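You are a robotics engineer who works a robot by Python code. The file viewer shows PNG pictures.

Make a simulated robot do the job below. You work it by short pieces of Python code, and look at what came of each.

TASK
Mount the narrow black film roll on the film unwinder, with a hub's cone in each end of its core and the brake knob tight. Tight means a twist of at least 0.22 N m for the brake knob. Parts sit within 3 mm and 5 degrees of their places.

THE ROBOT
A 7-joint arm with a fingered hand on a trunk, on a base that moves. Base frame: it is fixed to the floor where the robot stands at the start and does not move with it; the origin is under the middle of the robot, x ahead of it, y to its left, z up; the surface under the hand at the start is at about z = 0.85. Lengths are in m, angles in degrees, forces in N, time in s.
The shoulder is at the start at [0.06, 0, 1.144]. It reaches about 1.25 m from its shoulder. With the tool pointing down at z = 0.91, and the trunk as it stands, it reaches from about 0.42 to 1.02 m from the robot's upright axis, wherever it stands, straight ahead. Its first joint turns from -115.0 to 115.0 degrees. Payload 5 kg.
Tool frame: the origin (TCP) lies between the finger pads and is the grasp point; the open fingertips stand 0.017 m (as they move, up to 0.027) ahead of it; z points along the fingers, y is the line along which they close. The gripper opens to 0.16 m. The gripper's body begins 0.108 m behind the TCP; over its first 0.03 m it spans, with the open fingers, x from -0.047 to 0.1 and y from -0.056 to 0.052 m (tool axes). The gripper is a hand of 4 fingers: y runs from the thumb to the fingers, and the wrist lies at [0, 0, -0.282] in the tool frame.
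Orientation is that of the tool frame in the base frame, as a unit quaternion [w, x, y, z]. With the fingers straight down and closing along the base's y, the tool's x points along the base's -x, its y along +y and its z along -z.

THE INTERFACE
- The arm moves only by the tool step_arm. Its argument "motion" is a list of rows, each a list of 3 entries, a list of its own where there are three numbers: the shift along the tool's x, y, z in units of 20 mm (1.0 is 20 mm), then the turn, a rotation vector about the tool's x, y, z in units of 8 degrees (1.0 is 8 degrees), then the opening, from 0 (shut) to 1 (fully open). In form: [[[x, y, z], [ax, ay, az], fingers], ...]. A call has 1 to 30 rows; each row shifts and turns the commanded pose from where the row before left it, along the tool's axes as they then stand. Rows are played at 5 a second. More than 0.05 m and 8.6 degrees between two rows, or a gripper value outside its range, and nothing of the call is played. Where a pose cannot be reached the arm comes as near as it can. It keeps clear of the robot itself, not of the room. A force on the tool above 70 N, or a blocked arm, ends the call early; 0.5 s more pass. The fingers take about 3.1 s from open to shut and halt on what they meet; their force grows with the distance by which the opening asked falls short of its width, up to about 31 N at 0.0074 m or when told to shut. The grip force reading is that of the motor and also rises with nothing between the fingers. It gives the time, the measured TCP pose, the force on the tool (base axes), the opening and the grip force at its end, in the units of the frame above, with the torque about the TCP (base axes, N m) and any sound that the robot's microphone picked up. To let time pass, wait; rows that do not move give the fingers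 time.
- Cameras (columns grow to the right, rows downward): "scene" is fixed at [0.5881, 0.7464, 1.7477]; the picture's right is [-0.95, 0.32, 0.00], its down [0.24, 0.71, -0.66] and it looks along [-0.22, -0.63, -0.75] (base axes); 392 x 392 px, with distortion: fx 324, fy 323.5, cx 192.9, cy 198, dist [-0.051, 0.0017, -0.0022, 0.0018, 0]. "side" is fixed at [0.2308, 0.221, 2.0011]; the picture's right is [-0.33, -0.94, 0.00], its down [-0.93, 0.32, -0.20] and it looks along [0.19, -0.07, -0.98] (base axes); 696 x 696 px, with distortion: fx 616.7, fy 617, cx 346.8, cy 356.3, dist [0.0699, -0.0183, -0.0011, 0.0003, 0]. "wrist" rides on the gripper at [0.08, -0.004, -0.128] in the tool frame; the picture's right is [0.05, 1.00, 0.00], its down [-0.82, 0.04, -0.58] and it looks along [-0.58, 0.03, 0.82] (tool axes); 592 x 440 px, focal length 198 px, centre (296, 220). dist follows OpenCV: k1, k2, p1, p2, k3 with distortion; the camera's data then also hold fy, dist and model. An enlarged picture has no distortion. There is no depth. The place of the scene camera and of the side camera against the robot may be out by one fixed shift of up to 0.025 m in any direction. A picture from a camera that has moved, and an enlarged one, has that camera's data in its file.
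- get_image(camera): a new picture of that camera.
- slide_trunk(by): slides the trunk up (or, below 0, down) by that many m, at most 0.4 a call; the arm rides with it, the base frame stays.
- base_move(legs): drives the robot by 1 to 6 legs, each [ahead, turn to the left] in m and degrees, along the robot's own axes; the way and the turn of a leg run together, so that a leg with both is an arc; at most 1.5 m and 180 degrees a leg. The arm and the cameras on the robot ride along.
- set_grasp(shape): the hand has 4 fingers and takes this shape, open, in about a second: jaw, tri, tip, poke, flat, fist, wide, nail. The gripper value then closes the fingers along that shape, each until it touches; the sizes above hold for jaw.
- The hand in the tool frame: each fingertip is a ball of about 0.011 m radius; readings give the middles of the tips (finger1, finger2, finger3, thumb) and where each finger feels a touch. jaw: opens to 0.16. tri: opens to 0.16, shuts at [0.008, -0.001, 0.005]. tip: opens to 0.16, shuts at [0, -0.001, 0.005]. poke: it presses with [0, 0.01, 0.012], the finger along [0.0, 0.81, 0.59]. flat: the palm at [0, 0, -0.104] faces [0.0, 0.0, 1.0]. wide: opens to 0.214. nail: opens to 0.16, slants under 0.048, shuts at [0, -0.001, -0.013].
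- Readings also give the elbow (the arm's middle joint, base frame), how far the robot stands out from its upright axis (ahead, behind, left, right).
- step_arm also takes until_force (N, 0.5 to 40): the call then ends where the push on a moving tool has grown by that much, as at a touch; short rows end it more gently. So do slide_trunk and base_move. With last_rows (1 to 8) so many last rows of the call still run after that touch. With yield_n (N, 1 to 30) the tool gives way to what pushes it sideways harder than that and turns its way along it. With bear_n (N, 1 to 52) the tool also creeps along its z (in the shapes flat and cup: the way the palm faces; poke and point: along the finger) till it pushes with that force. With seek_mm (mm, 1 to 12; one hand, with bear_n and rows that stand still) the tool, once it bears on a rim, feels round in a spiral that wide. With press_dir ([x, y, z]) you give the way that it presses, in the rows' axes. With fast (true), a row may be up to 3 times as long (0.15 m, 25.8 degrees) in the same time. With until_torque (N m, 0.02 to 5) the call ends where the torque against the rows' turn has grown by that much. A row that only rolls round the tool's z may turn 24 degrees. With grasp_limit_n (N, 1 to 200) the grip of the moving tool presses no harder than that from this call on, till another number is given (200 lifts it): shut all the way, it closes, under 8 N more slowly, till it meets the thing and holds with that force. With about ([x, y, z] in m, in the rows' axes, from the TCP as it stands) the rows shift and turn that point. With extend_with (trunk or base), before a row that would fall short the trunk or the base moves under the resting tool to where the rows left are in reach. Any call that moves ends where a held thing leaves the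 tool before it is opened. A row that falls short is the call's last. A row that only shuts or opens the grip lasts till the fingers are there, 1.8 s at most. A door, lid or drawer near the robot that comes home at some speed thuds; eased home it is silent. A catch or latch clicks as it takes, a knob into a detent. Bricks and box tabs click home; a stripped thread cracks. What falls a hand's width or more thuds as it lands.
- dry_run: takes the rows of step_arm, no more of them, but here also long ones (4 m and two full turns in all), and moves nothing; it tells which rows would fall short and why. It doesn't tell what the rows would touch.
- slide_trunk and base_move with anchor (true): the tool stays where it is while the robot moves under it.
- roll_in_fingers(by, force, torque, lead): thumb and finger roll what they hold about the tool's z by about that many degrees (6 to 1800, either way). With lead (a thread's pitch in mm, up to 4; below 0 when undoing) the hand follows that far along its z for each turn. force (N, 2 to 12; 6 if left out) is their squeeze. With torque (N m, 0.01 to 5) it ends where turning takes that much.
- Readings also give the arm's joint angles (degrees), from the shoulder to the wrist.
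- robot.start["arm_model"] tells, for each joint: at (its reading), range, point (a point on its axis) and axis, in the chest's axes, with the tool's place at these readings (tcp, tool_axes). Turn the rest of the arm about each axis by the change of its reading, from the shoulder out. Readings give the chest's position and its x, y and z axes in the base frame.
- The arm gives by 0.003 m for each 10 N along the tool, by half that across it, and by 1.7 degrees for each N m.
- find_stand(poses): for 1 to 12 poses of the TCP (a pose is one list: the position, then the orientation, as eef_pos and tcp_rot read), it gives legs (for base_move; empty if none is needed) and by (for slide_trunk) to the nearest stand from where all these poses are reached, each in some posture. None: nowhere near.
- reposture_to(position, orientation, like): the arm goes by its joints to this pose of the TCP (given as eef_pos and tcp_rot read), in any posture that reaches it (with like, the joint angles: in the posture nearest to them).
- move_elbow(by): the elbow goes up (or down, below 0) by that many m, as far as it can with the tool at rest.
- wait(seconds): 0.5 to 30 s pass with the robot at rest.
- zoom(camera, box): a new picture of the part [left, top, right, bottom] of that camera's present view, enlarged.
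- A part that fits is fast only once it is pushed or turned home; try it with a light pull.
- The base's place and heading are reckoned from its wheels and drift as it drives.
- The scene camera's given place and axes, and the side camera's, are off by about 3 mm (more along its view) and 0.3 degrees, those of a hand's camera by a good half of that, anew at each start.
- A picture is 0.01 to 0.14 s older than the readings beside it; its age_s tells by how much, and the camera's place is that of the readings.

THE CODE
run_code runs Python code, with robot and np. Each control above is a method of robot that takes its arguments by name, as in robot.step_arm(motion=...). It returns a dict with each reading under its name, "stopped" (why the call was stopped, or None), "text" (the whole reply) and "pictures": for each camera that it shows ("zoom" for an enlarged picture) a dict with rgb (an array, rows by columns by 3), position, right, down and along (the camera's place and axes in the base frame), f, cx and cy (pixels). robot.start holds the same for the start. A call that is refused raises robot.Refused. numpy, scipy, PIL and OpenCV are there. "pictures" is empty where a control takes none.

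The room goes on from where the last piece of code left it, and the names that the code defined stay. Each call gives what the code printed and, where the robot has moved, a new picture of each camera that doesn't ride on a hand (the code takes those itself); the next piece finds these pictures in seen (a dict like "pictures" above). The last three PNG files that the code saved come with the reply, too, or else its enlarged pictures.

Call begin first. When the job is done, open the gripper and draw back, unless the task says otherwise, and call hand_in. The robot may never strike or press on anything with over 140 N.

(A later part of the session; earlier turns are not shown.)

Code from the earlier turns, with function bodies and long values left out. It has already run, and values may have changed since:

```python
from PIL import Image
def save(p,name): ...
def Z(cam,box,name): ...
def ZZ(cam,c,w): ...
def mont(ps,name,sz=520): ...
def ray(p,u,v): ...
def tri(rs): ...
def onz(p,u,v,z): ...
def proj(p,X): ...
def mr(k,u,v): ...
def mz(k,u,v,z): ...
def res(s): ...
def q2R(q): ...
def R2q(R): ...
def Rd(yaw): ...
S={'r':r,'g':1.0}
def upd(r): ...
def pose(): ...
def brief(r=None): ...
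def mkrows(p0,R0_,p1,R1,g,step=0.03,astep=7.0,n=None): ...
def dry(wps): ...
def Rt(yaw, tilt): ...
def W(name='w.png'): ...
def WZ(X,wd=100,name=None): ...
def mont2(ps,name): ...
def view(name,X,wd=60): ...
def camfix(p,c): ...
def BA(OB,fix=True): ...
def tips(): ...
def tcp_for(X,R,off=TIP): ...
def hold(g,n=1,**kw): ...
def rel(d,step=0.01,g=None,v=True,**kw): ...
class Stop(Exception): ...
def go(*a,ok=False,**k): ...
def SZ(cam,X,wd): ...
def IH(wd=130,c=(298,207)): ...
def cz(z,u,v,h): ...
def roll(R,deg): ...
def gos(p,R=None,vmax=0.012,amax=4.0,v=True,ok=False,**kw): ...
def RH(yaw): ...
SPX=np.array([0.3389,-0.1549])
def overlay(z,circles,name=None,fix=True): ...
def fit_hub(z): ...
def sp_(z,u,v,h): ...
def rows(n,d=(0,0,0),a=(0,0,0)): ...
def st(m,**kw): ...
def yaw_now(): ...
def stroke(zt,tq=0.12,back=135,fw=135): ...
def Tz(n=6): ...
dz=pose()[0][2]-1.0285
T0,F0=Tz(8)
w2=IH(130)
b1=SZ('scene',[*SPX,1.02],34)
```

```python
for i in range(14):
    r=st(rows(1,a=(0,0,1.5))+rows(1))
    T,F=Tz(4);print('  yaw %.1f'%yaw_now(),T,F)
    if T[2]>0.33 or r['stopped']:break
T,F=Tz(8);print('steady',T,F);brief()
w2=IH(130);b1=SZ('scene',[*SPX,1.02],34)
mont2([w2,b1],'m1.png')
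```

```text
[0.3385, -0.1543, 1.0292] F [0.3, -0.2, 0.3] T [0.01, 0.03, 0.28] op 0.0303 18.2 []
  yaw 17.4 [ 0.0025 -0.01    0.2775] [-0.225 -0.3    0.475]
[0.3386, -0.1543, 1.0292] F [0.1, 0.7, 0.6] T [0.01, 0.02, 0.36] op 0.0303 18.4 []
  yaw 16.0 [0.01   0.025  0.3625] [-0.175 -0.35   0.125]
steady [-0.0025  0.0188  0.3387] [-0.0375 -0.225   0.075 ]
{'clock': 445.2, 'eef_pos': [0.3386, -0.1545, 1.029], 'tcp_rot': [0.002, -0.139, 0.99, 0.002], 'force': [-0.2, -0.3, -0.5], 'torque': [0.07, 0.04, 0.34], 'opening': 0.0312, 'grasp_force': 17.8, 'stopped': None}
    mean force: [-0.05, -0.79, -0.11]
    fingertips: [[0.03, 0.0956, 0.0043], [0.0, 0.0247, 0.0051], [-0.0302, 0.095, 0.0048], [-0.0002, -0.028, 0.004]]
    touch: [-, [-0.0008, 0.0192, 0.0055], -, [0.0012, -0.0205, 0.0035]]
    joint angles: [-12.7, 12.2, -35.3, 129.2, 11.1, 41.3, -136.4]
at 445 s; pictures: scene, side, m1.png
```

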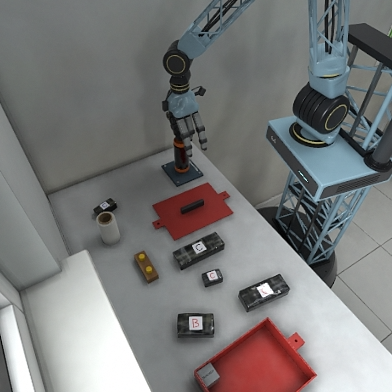

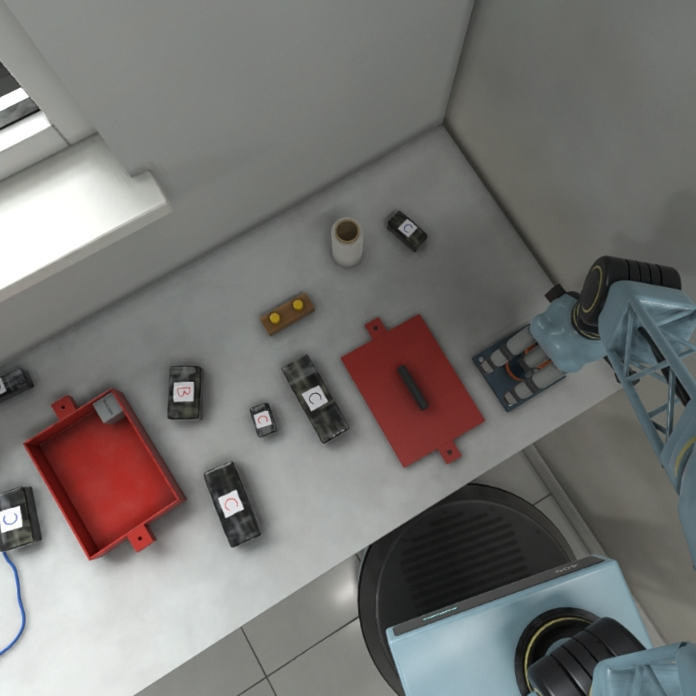

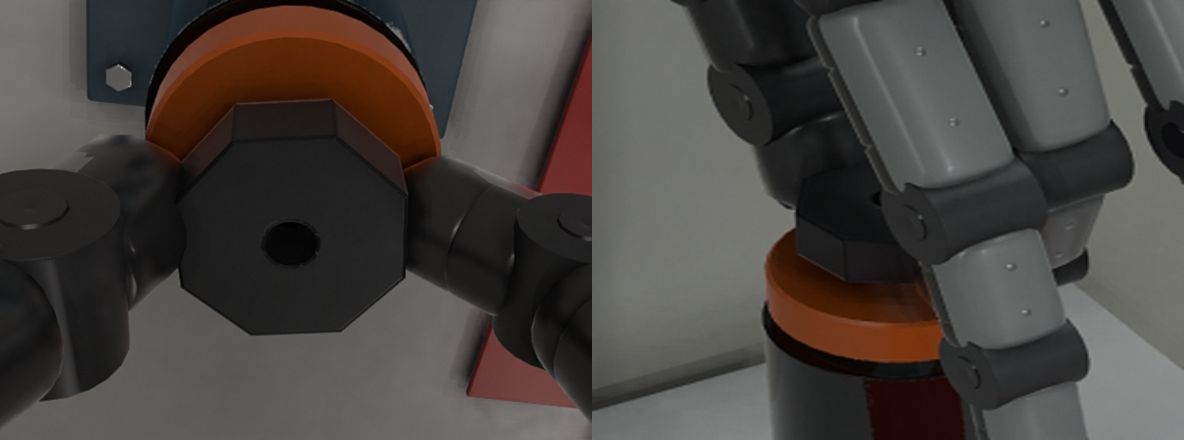

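```python
S['g']=0.4;st(rows(3))
rel([0,0,0.07],step=0.012,v=False)
go([0.36,-0.03,1.12],Rt(-30,0),astep=7,v=False)
upd(robot.set_grasp(shape='jaw'));S['g']=1.0
RL=Rt(-90,53)
dry([([0.345,-0.04,1.10],RL),([0.345,-0.05,1.005],RL)])
go([0.345,-0.04,1.10],RL,astep=6,v=False)
go([0.345,-0.05,1.005],RL,step=0.015)
s1=WZ([*SPX,1.005],90);s2=WZ([*SPX,0.885],90);s3=WZ([*SPX,0.94],230)
mont2([s1,s2,s3],'m1.png')
```

```text
[0.3386, -0.1543, 1.0291] F [-0.3, -1.0, 0.1] T [0.04, 0.01, -0.03] op 0.063 0.1 ['mean force: [0.15, -0.12, -0.01]']
every row is in reach
fingertips at the last pose, as now bent (base frame): [[0.436, -0.036, 0.977], [0.432, -0.055, 1.001], [0.436, -0.073, 1.025], [0.254, -0.054, 1.002]]
{'clock': 457.3, 'eef_pos': [0.3452, -0.0519, 1.0044], 'tcp_rot': [0.314, 0.634, 0.631, -0.318], 'force': [0.4, 0.3, 0.0], 'torque': [-0.03, -0.03, -0.01], 'opening': 0.1595, 'grasp_force': 0.0, 'stopped': None}
    fingertips: [[0.0292, 0.0896, 0.0063], [0.0003, 0.0899, 0.0056], [-0.0303, 0.091, 0.0062], [0.0003, -0.093, 0.0043]]
    joint angles: [-42.8, 27.9, -24.7, 130.8, -47.6, 56.1, 58.0]
    joints allow a turn about the tool's z of: [210.0, -240.0]
at 457 s; pictures: scene, side, m1.png
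```

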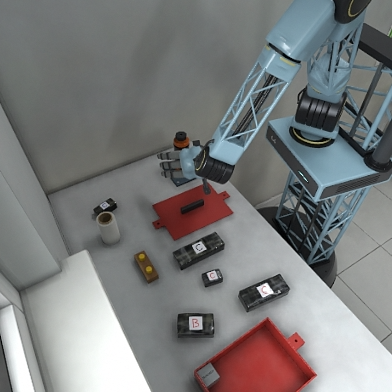

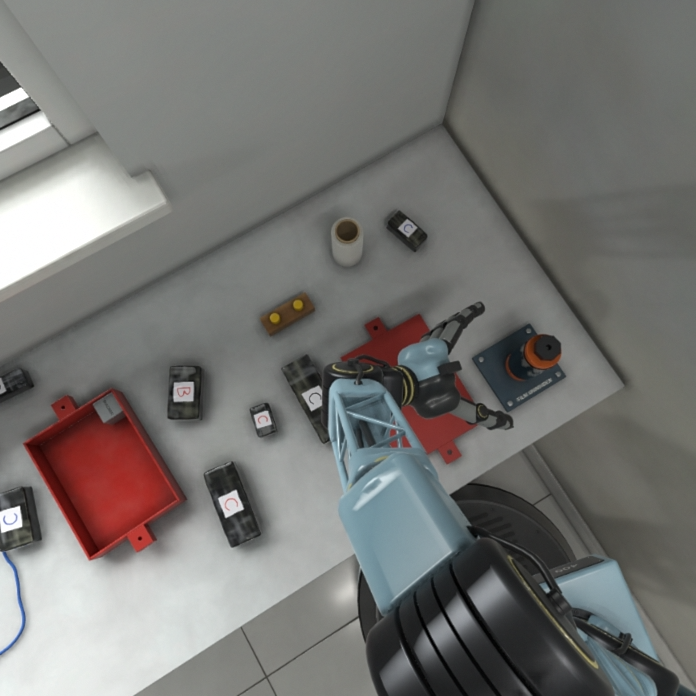

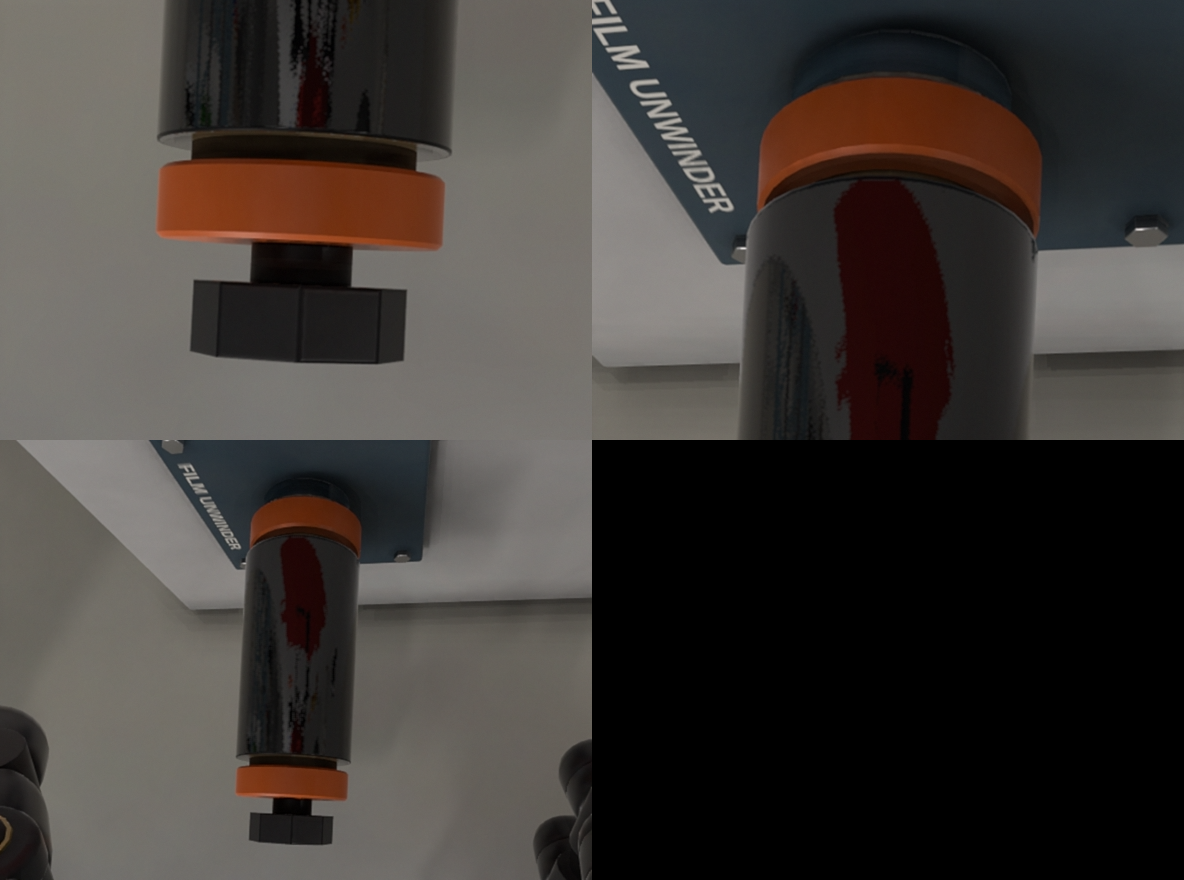

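```python
go([0.345,-0.03,1.15],RL,step=0.02,v=False)
go([0.27,-0.12,1.29],Rt(0,0),astep=7)
s_now=robot.get_image(camera='side')['pictures']['side']['rgb'];s_0=robot.start['pictures']['side']['rgb']
Image.fromarray(np.hstack([s_0[150:600],s_now[150:600]])).save('m1.png')
save(SZ('scene',[*SPX,0.95],70),'z1.png')
```

```text
{'clock': 467.3, 'eef_pos': [0.3152, -0.06, 1.2098], 'tcp_rot': [0.21, 0.403, 0.868, -0.2], 'force': [-0.5, 0.5, 0.1], 'torque': [0.02, 0.01, -0.01], 'opening': 0.1595, 'grasp_force': 0.0, 'stopped': 'stopped in row 8: the arm was blocked; the commanded pose is now the measured one'}
    fingertips: [[0.0292, 0.0896, 0.0063], [0.0003, 0.0899, 0.0056], [-0.0296, 0.0915, 0.0075], [0.0003, -0.093, 0.0043]]
    joint angles: [76.7, 42.5, 118.7, 132.2, -63.3, 97.2, 22.6]
    joints allow a turn about the tool's z of: [160.0, -200.0]
    the forearm leant on something, up to 70 N
    hardest press of base, trunk or arm so far: 48 N
    stops so far: 1
    stopped in row 8: the arm was blocked; the commanded pose is now the measured one
Traceback (most recent call last):
  File "code67", line 3, in <module>
    go([0.27,-0.12,1.29],Rt(0,0),astep=7)
    ~~^^^^^^^^^^^^^^^^^^^^^^^^^^^^^^^^^^^
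  File "code21", line 6, in go
    if r['stopped'] and not ok and not any(x in k for x in('until_force','until_torque','bear_n')): raise Stop(r['stopped'])
                                                                                                    ^^^^^^^^^^^^^^^^^^^^^^^^
Stop: stopped in row 8: the arm was blocked; the commanded pose is now the measured one
at 467 s; hardest press of base, trunk or arm so far: 48 N; pictures: scene, side
```

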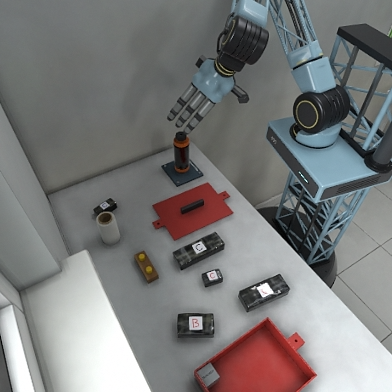

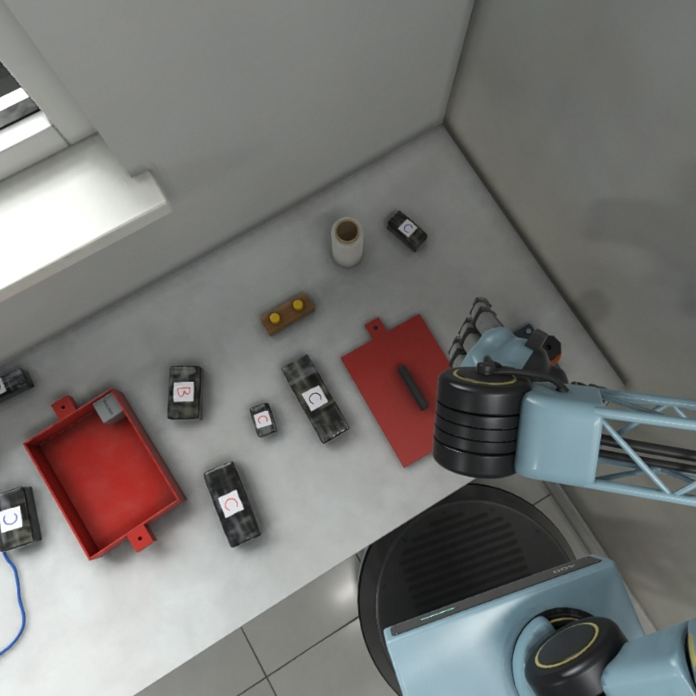

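```python
r=upd(robot.wait(seconds=0.5));print(r['text'])
def walld(X): return (X[0]-0.2457)*-0.2036+(X[1]+0.325)*0.979
print('elbow to wall',walld(r['elbow']))
r=upd(robot.move_elbow(by=0.03));print(r['text']);print('elbow to wall',walld(r['elbow']))
```

```text
clock: 468.2
eef_pos: [0.3146, -0.0631, 1.2093]
tcp_rot: [0.21, 0.403, 0.868, -0.2]
force: [-0.1, -0.5, -0.7]
mean force: [-0.26, 0.18, -0.54]
torque: [0.01, -0.02, 0.01]
opening: 0.1595
grasp_force: 0.1
shape: jaw
fingertips: [[0.0292, 0.0896, 0.0063], [0.0003, 0.0899, 0.0056], [-0.0296, 0.0915, 0.0075], [0.0003, -0.093, 0.0043]]
joint angles: [76.9, 41.9, 118.7, 132.1, -63.2, 96.8, 22.3]
elbow: [0.0151, -0.3015, 1.5361]
the forearm leant on something, up to 40 N
trunk travel left (down, up): [-0.502, 0.488]
robot x, y, heading: [-0.1588, 0.0014, -0.1]
stands out: [0.58, 0.31, 0.35, 0.393]
chest position: [-0.158, 0.0014, 1.1467]
chest axes: [[1.0, -0.0021, -0.0001], [0.0021, 1.0, -0.0013], [0.0001, 0.0013, 1.0]]
hardest press of base, trunk or arm so far: 48 N
stops so far: 2
stopped: the arm was blocked (forearm on something outside); the commanded pose is now the measured one
elbow to wall 0.06995666000000002
clock: 469.2
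eef_pos: [0.3138, -0.0653, 1.2099]
tcp_rot: [0.21, 0.404, 0.868, -0.2]
force: [-0.6, 0.0, 0.0]
torque: [0.03, 0.03, 0.0]
opening: 0.1595
grasp_force: 0.1
shape: jaw
fingertips: [[0.0292, 0.0896, 0.0063], [0.0003, 0.0899, 0.0056], [-0.0296, 0.0915, 0.0075], [0.0003, -0.093, 0.0043]]
joint angles: [81.6, 36.5, 118.9, 132.1, -61.0, 91.1, 19.2]
elbow: [-0.0225, -0.271, 1.5578]
the forearm leant on something, up to 15 N
trunk travel left (down, up): [-0.502, 0.488]
robot x, y, heading: [-0.1587, 0.0014, -0.1]
stands out: [0.58, 0.31, 0.35, 0.365]
chest position: [-0.1576, 0.0005, 1.1468]
chest axes: [[1.0, -0.0024, -0.0001], [0.0024, 1.0, 0.0002], [0.0001, -0.0002, 1.0]]
hardest press of base, trunk or arm so far: 48 N
stops so far: 2
elbow to wall 0.10747151999999999
at 469 s; hardest press of base, trunk or arm so far: 48 N; pictures: scene, side
```

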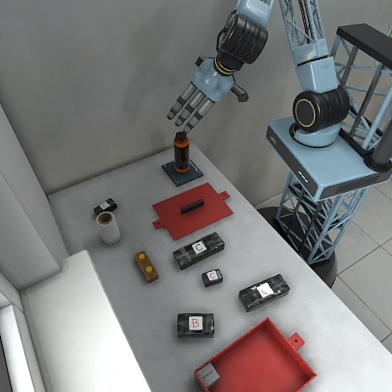

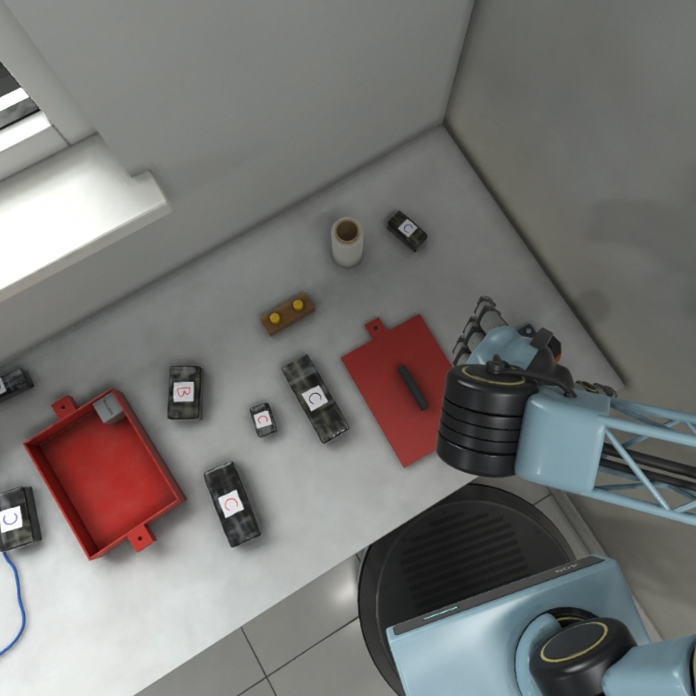

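```python
r=upd(robot.move_elbow(by=0.03));print('elbow to wall',walld(r['elbow']),r['joint angles'],r['stopped'])
r=upd(robot.wait(seconds=1));print(r['text'])
s_now=robot.get_image(camera='side')['pictures']['side']['rgb'];s_0=robot.start['pictures']['side']['rgb']
Image.fromarray(np.hstack([s_0[150:600],s_now[150:600]])).save('m1.png')
save(SZ('scene',[*SPX,0.97],80),'z1.png')
```

```text
elbow to wall 0.16711482 [90.0, 28.6, 121.1, 132.1, -57.3, 82.8, 14.3] None
clock: 471.2
eef_pos: [0.3137, -0.0658, 1.2093]
tcp_rot: [0.21, 0.403, 0.868, -0.2]
force: [0.4, -0.6, -0.4]
mean force: [-0.07, -0.37, 0.13]
torque: [0.01, 0.01, 0.04]
opening: 0.1595
grasp_force: 0.0
shape: jaw
fingertips: [[0.0292, 0.0896, 0.0063], [0.0003, 0.0899, 0.0056], [-0.0296, 0.0915, 0.0075], [0.0003, -0.093, 0.0043]]
joint angles: [89.9, 28.8, 121.1, 132.2, -57.3, 82.8, 14.3]
elbow: [-0.0621, -0.2196, 1.5942]
trunk travel left (down, up): [-0.502, 0.488]
robot x, y, heading: [-0.1588, 0.0014, -0.1]
stands out: [0.58, 0.31, 0.35, 0.35]
chest position: [-0.1582, 0.0016, 1.1465]
chest axes: [[1.0, -0.0023, 0.0], [0.0023, 1.0, 0.0], [0.0, 0.0, 1.0]]
hardest press of base, trunk or arm so far: 48 N
stops so far: 2
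at 471 s; hardest press of base, trunk or arm so far: 48 N; pictures: scene, side, m1.png, z1.png
```

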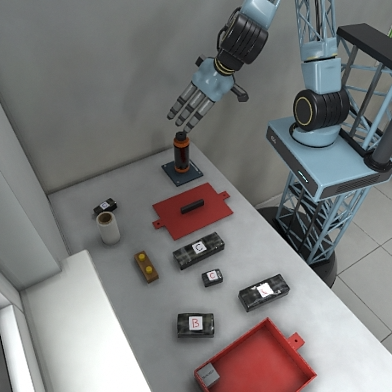

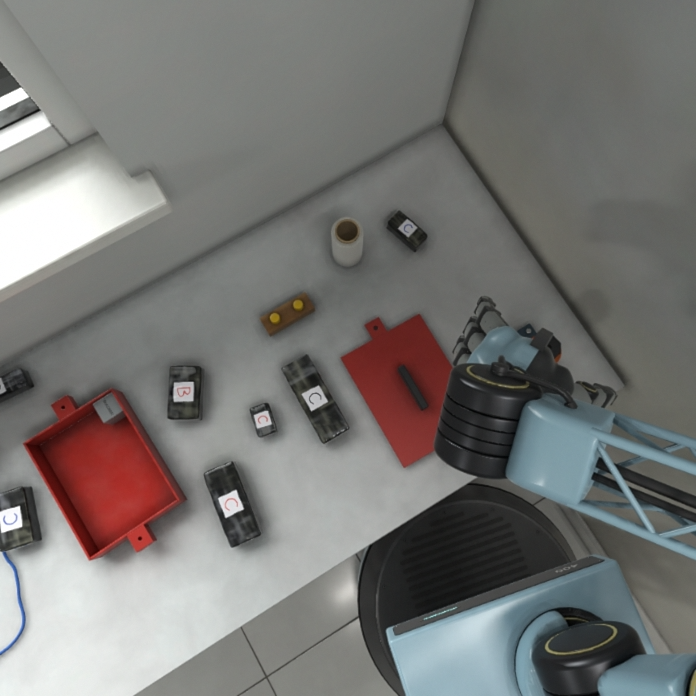

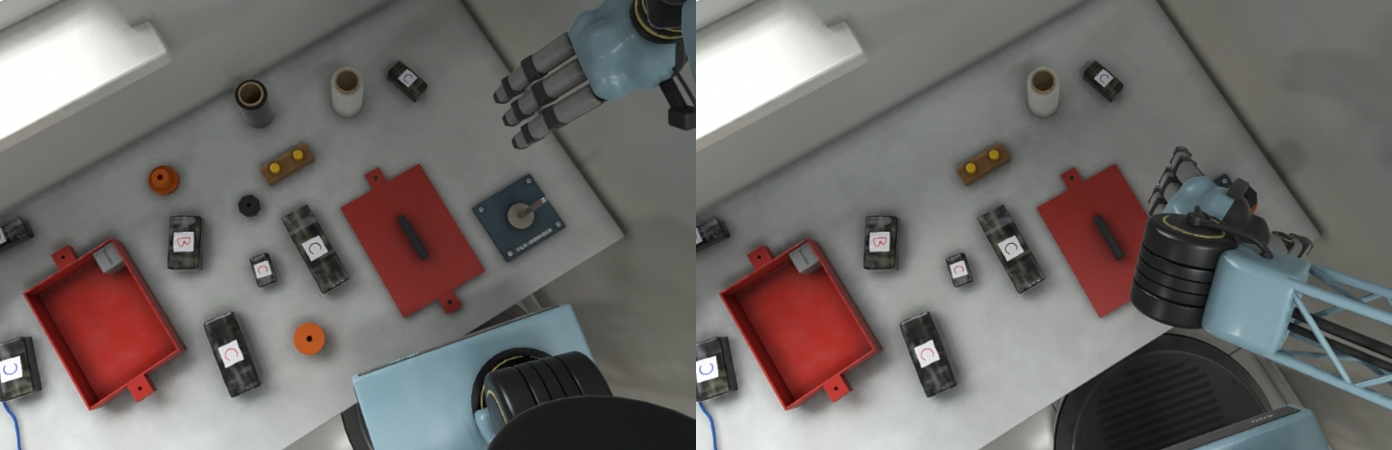

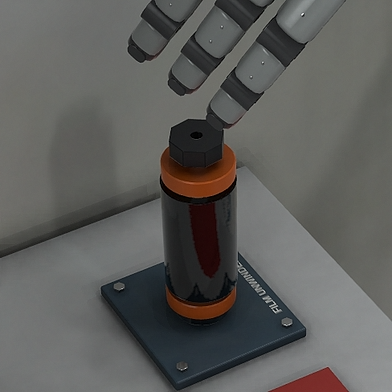

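Request:
hand_in()

```text
Handed in.
```

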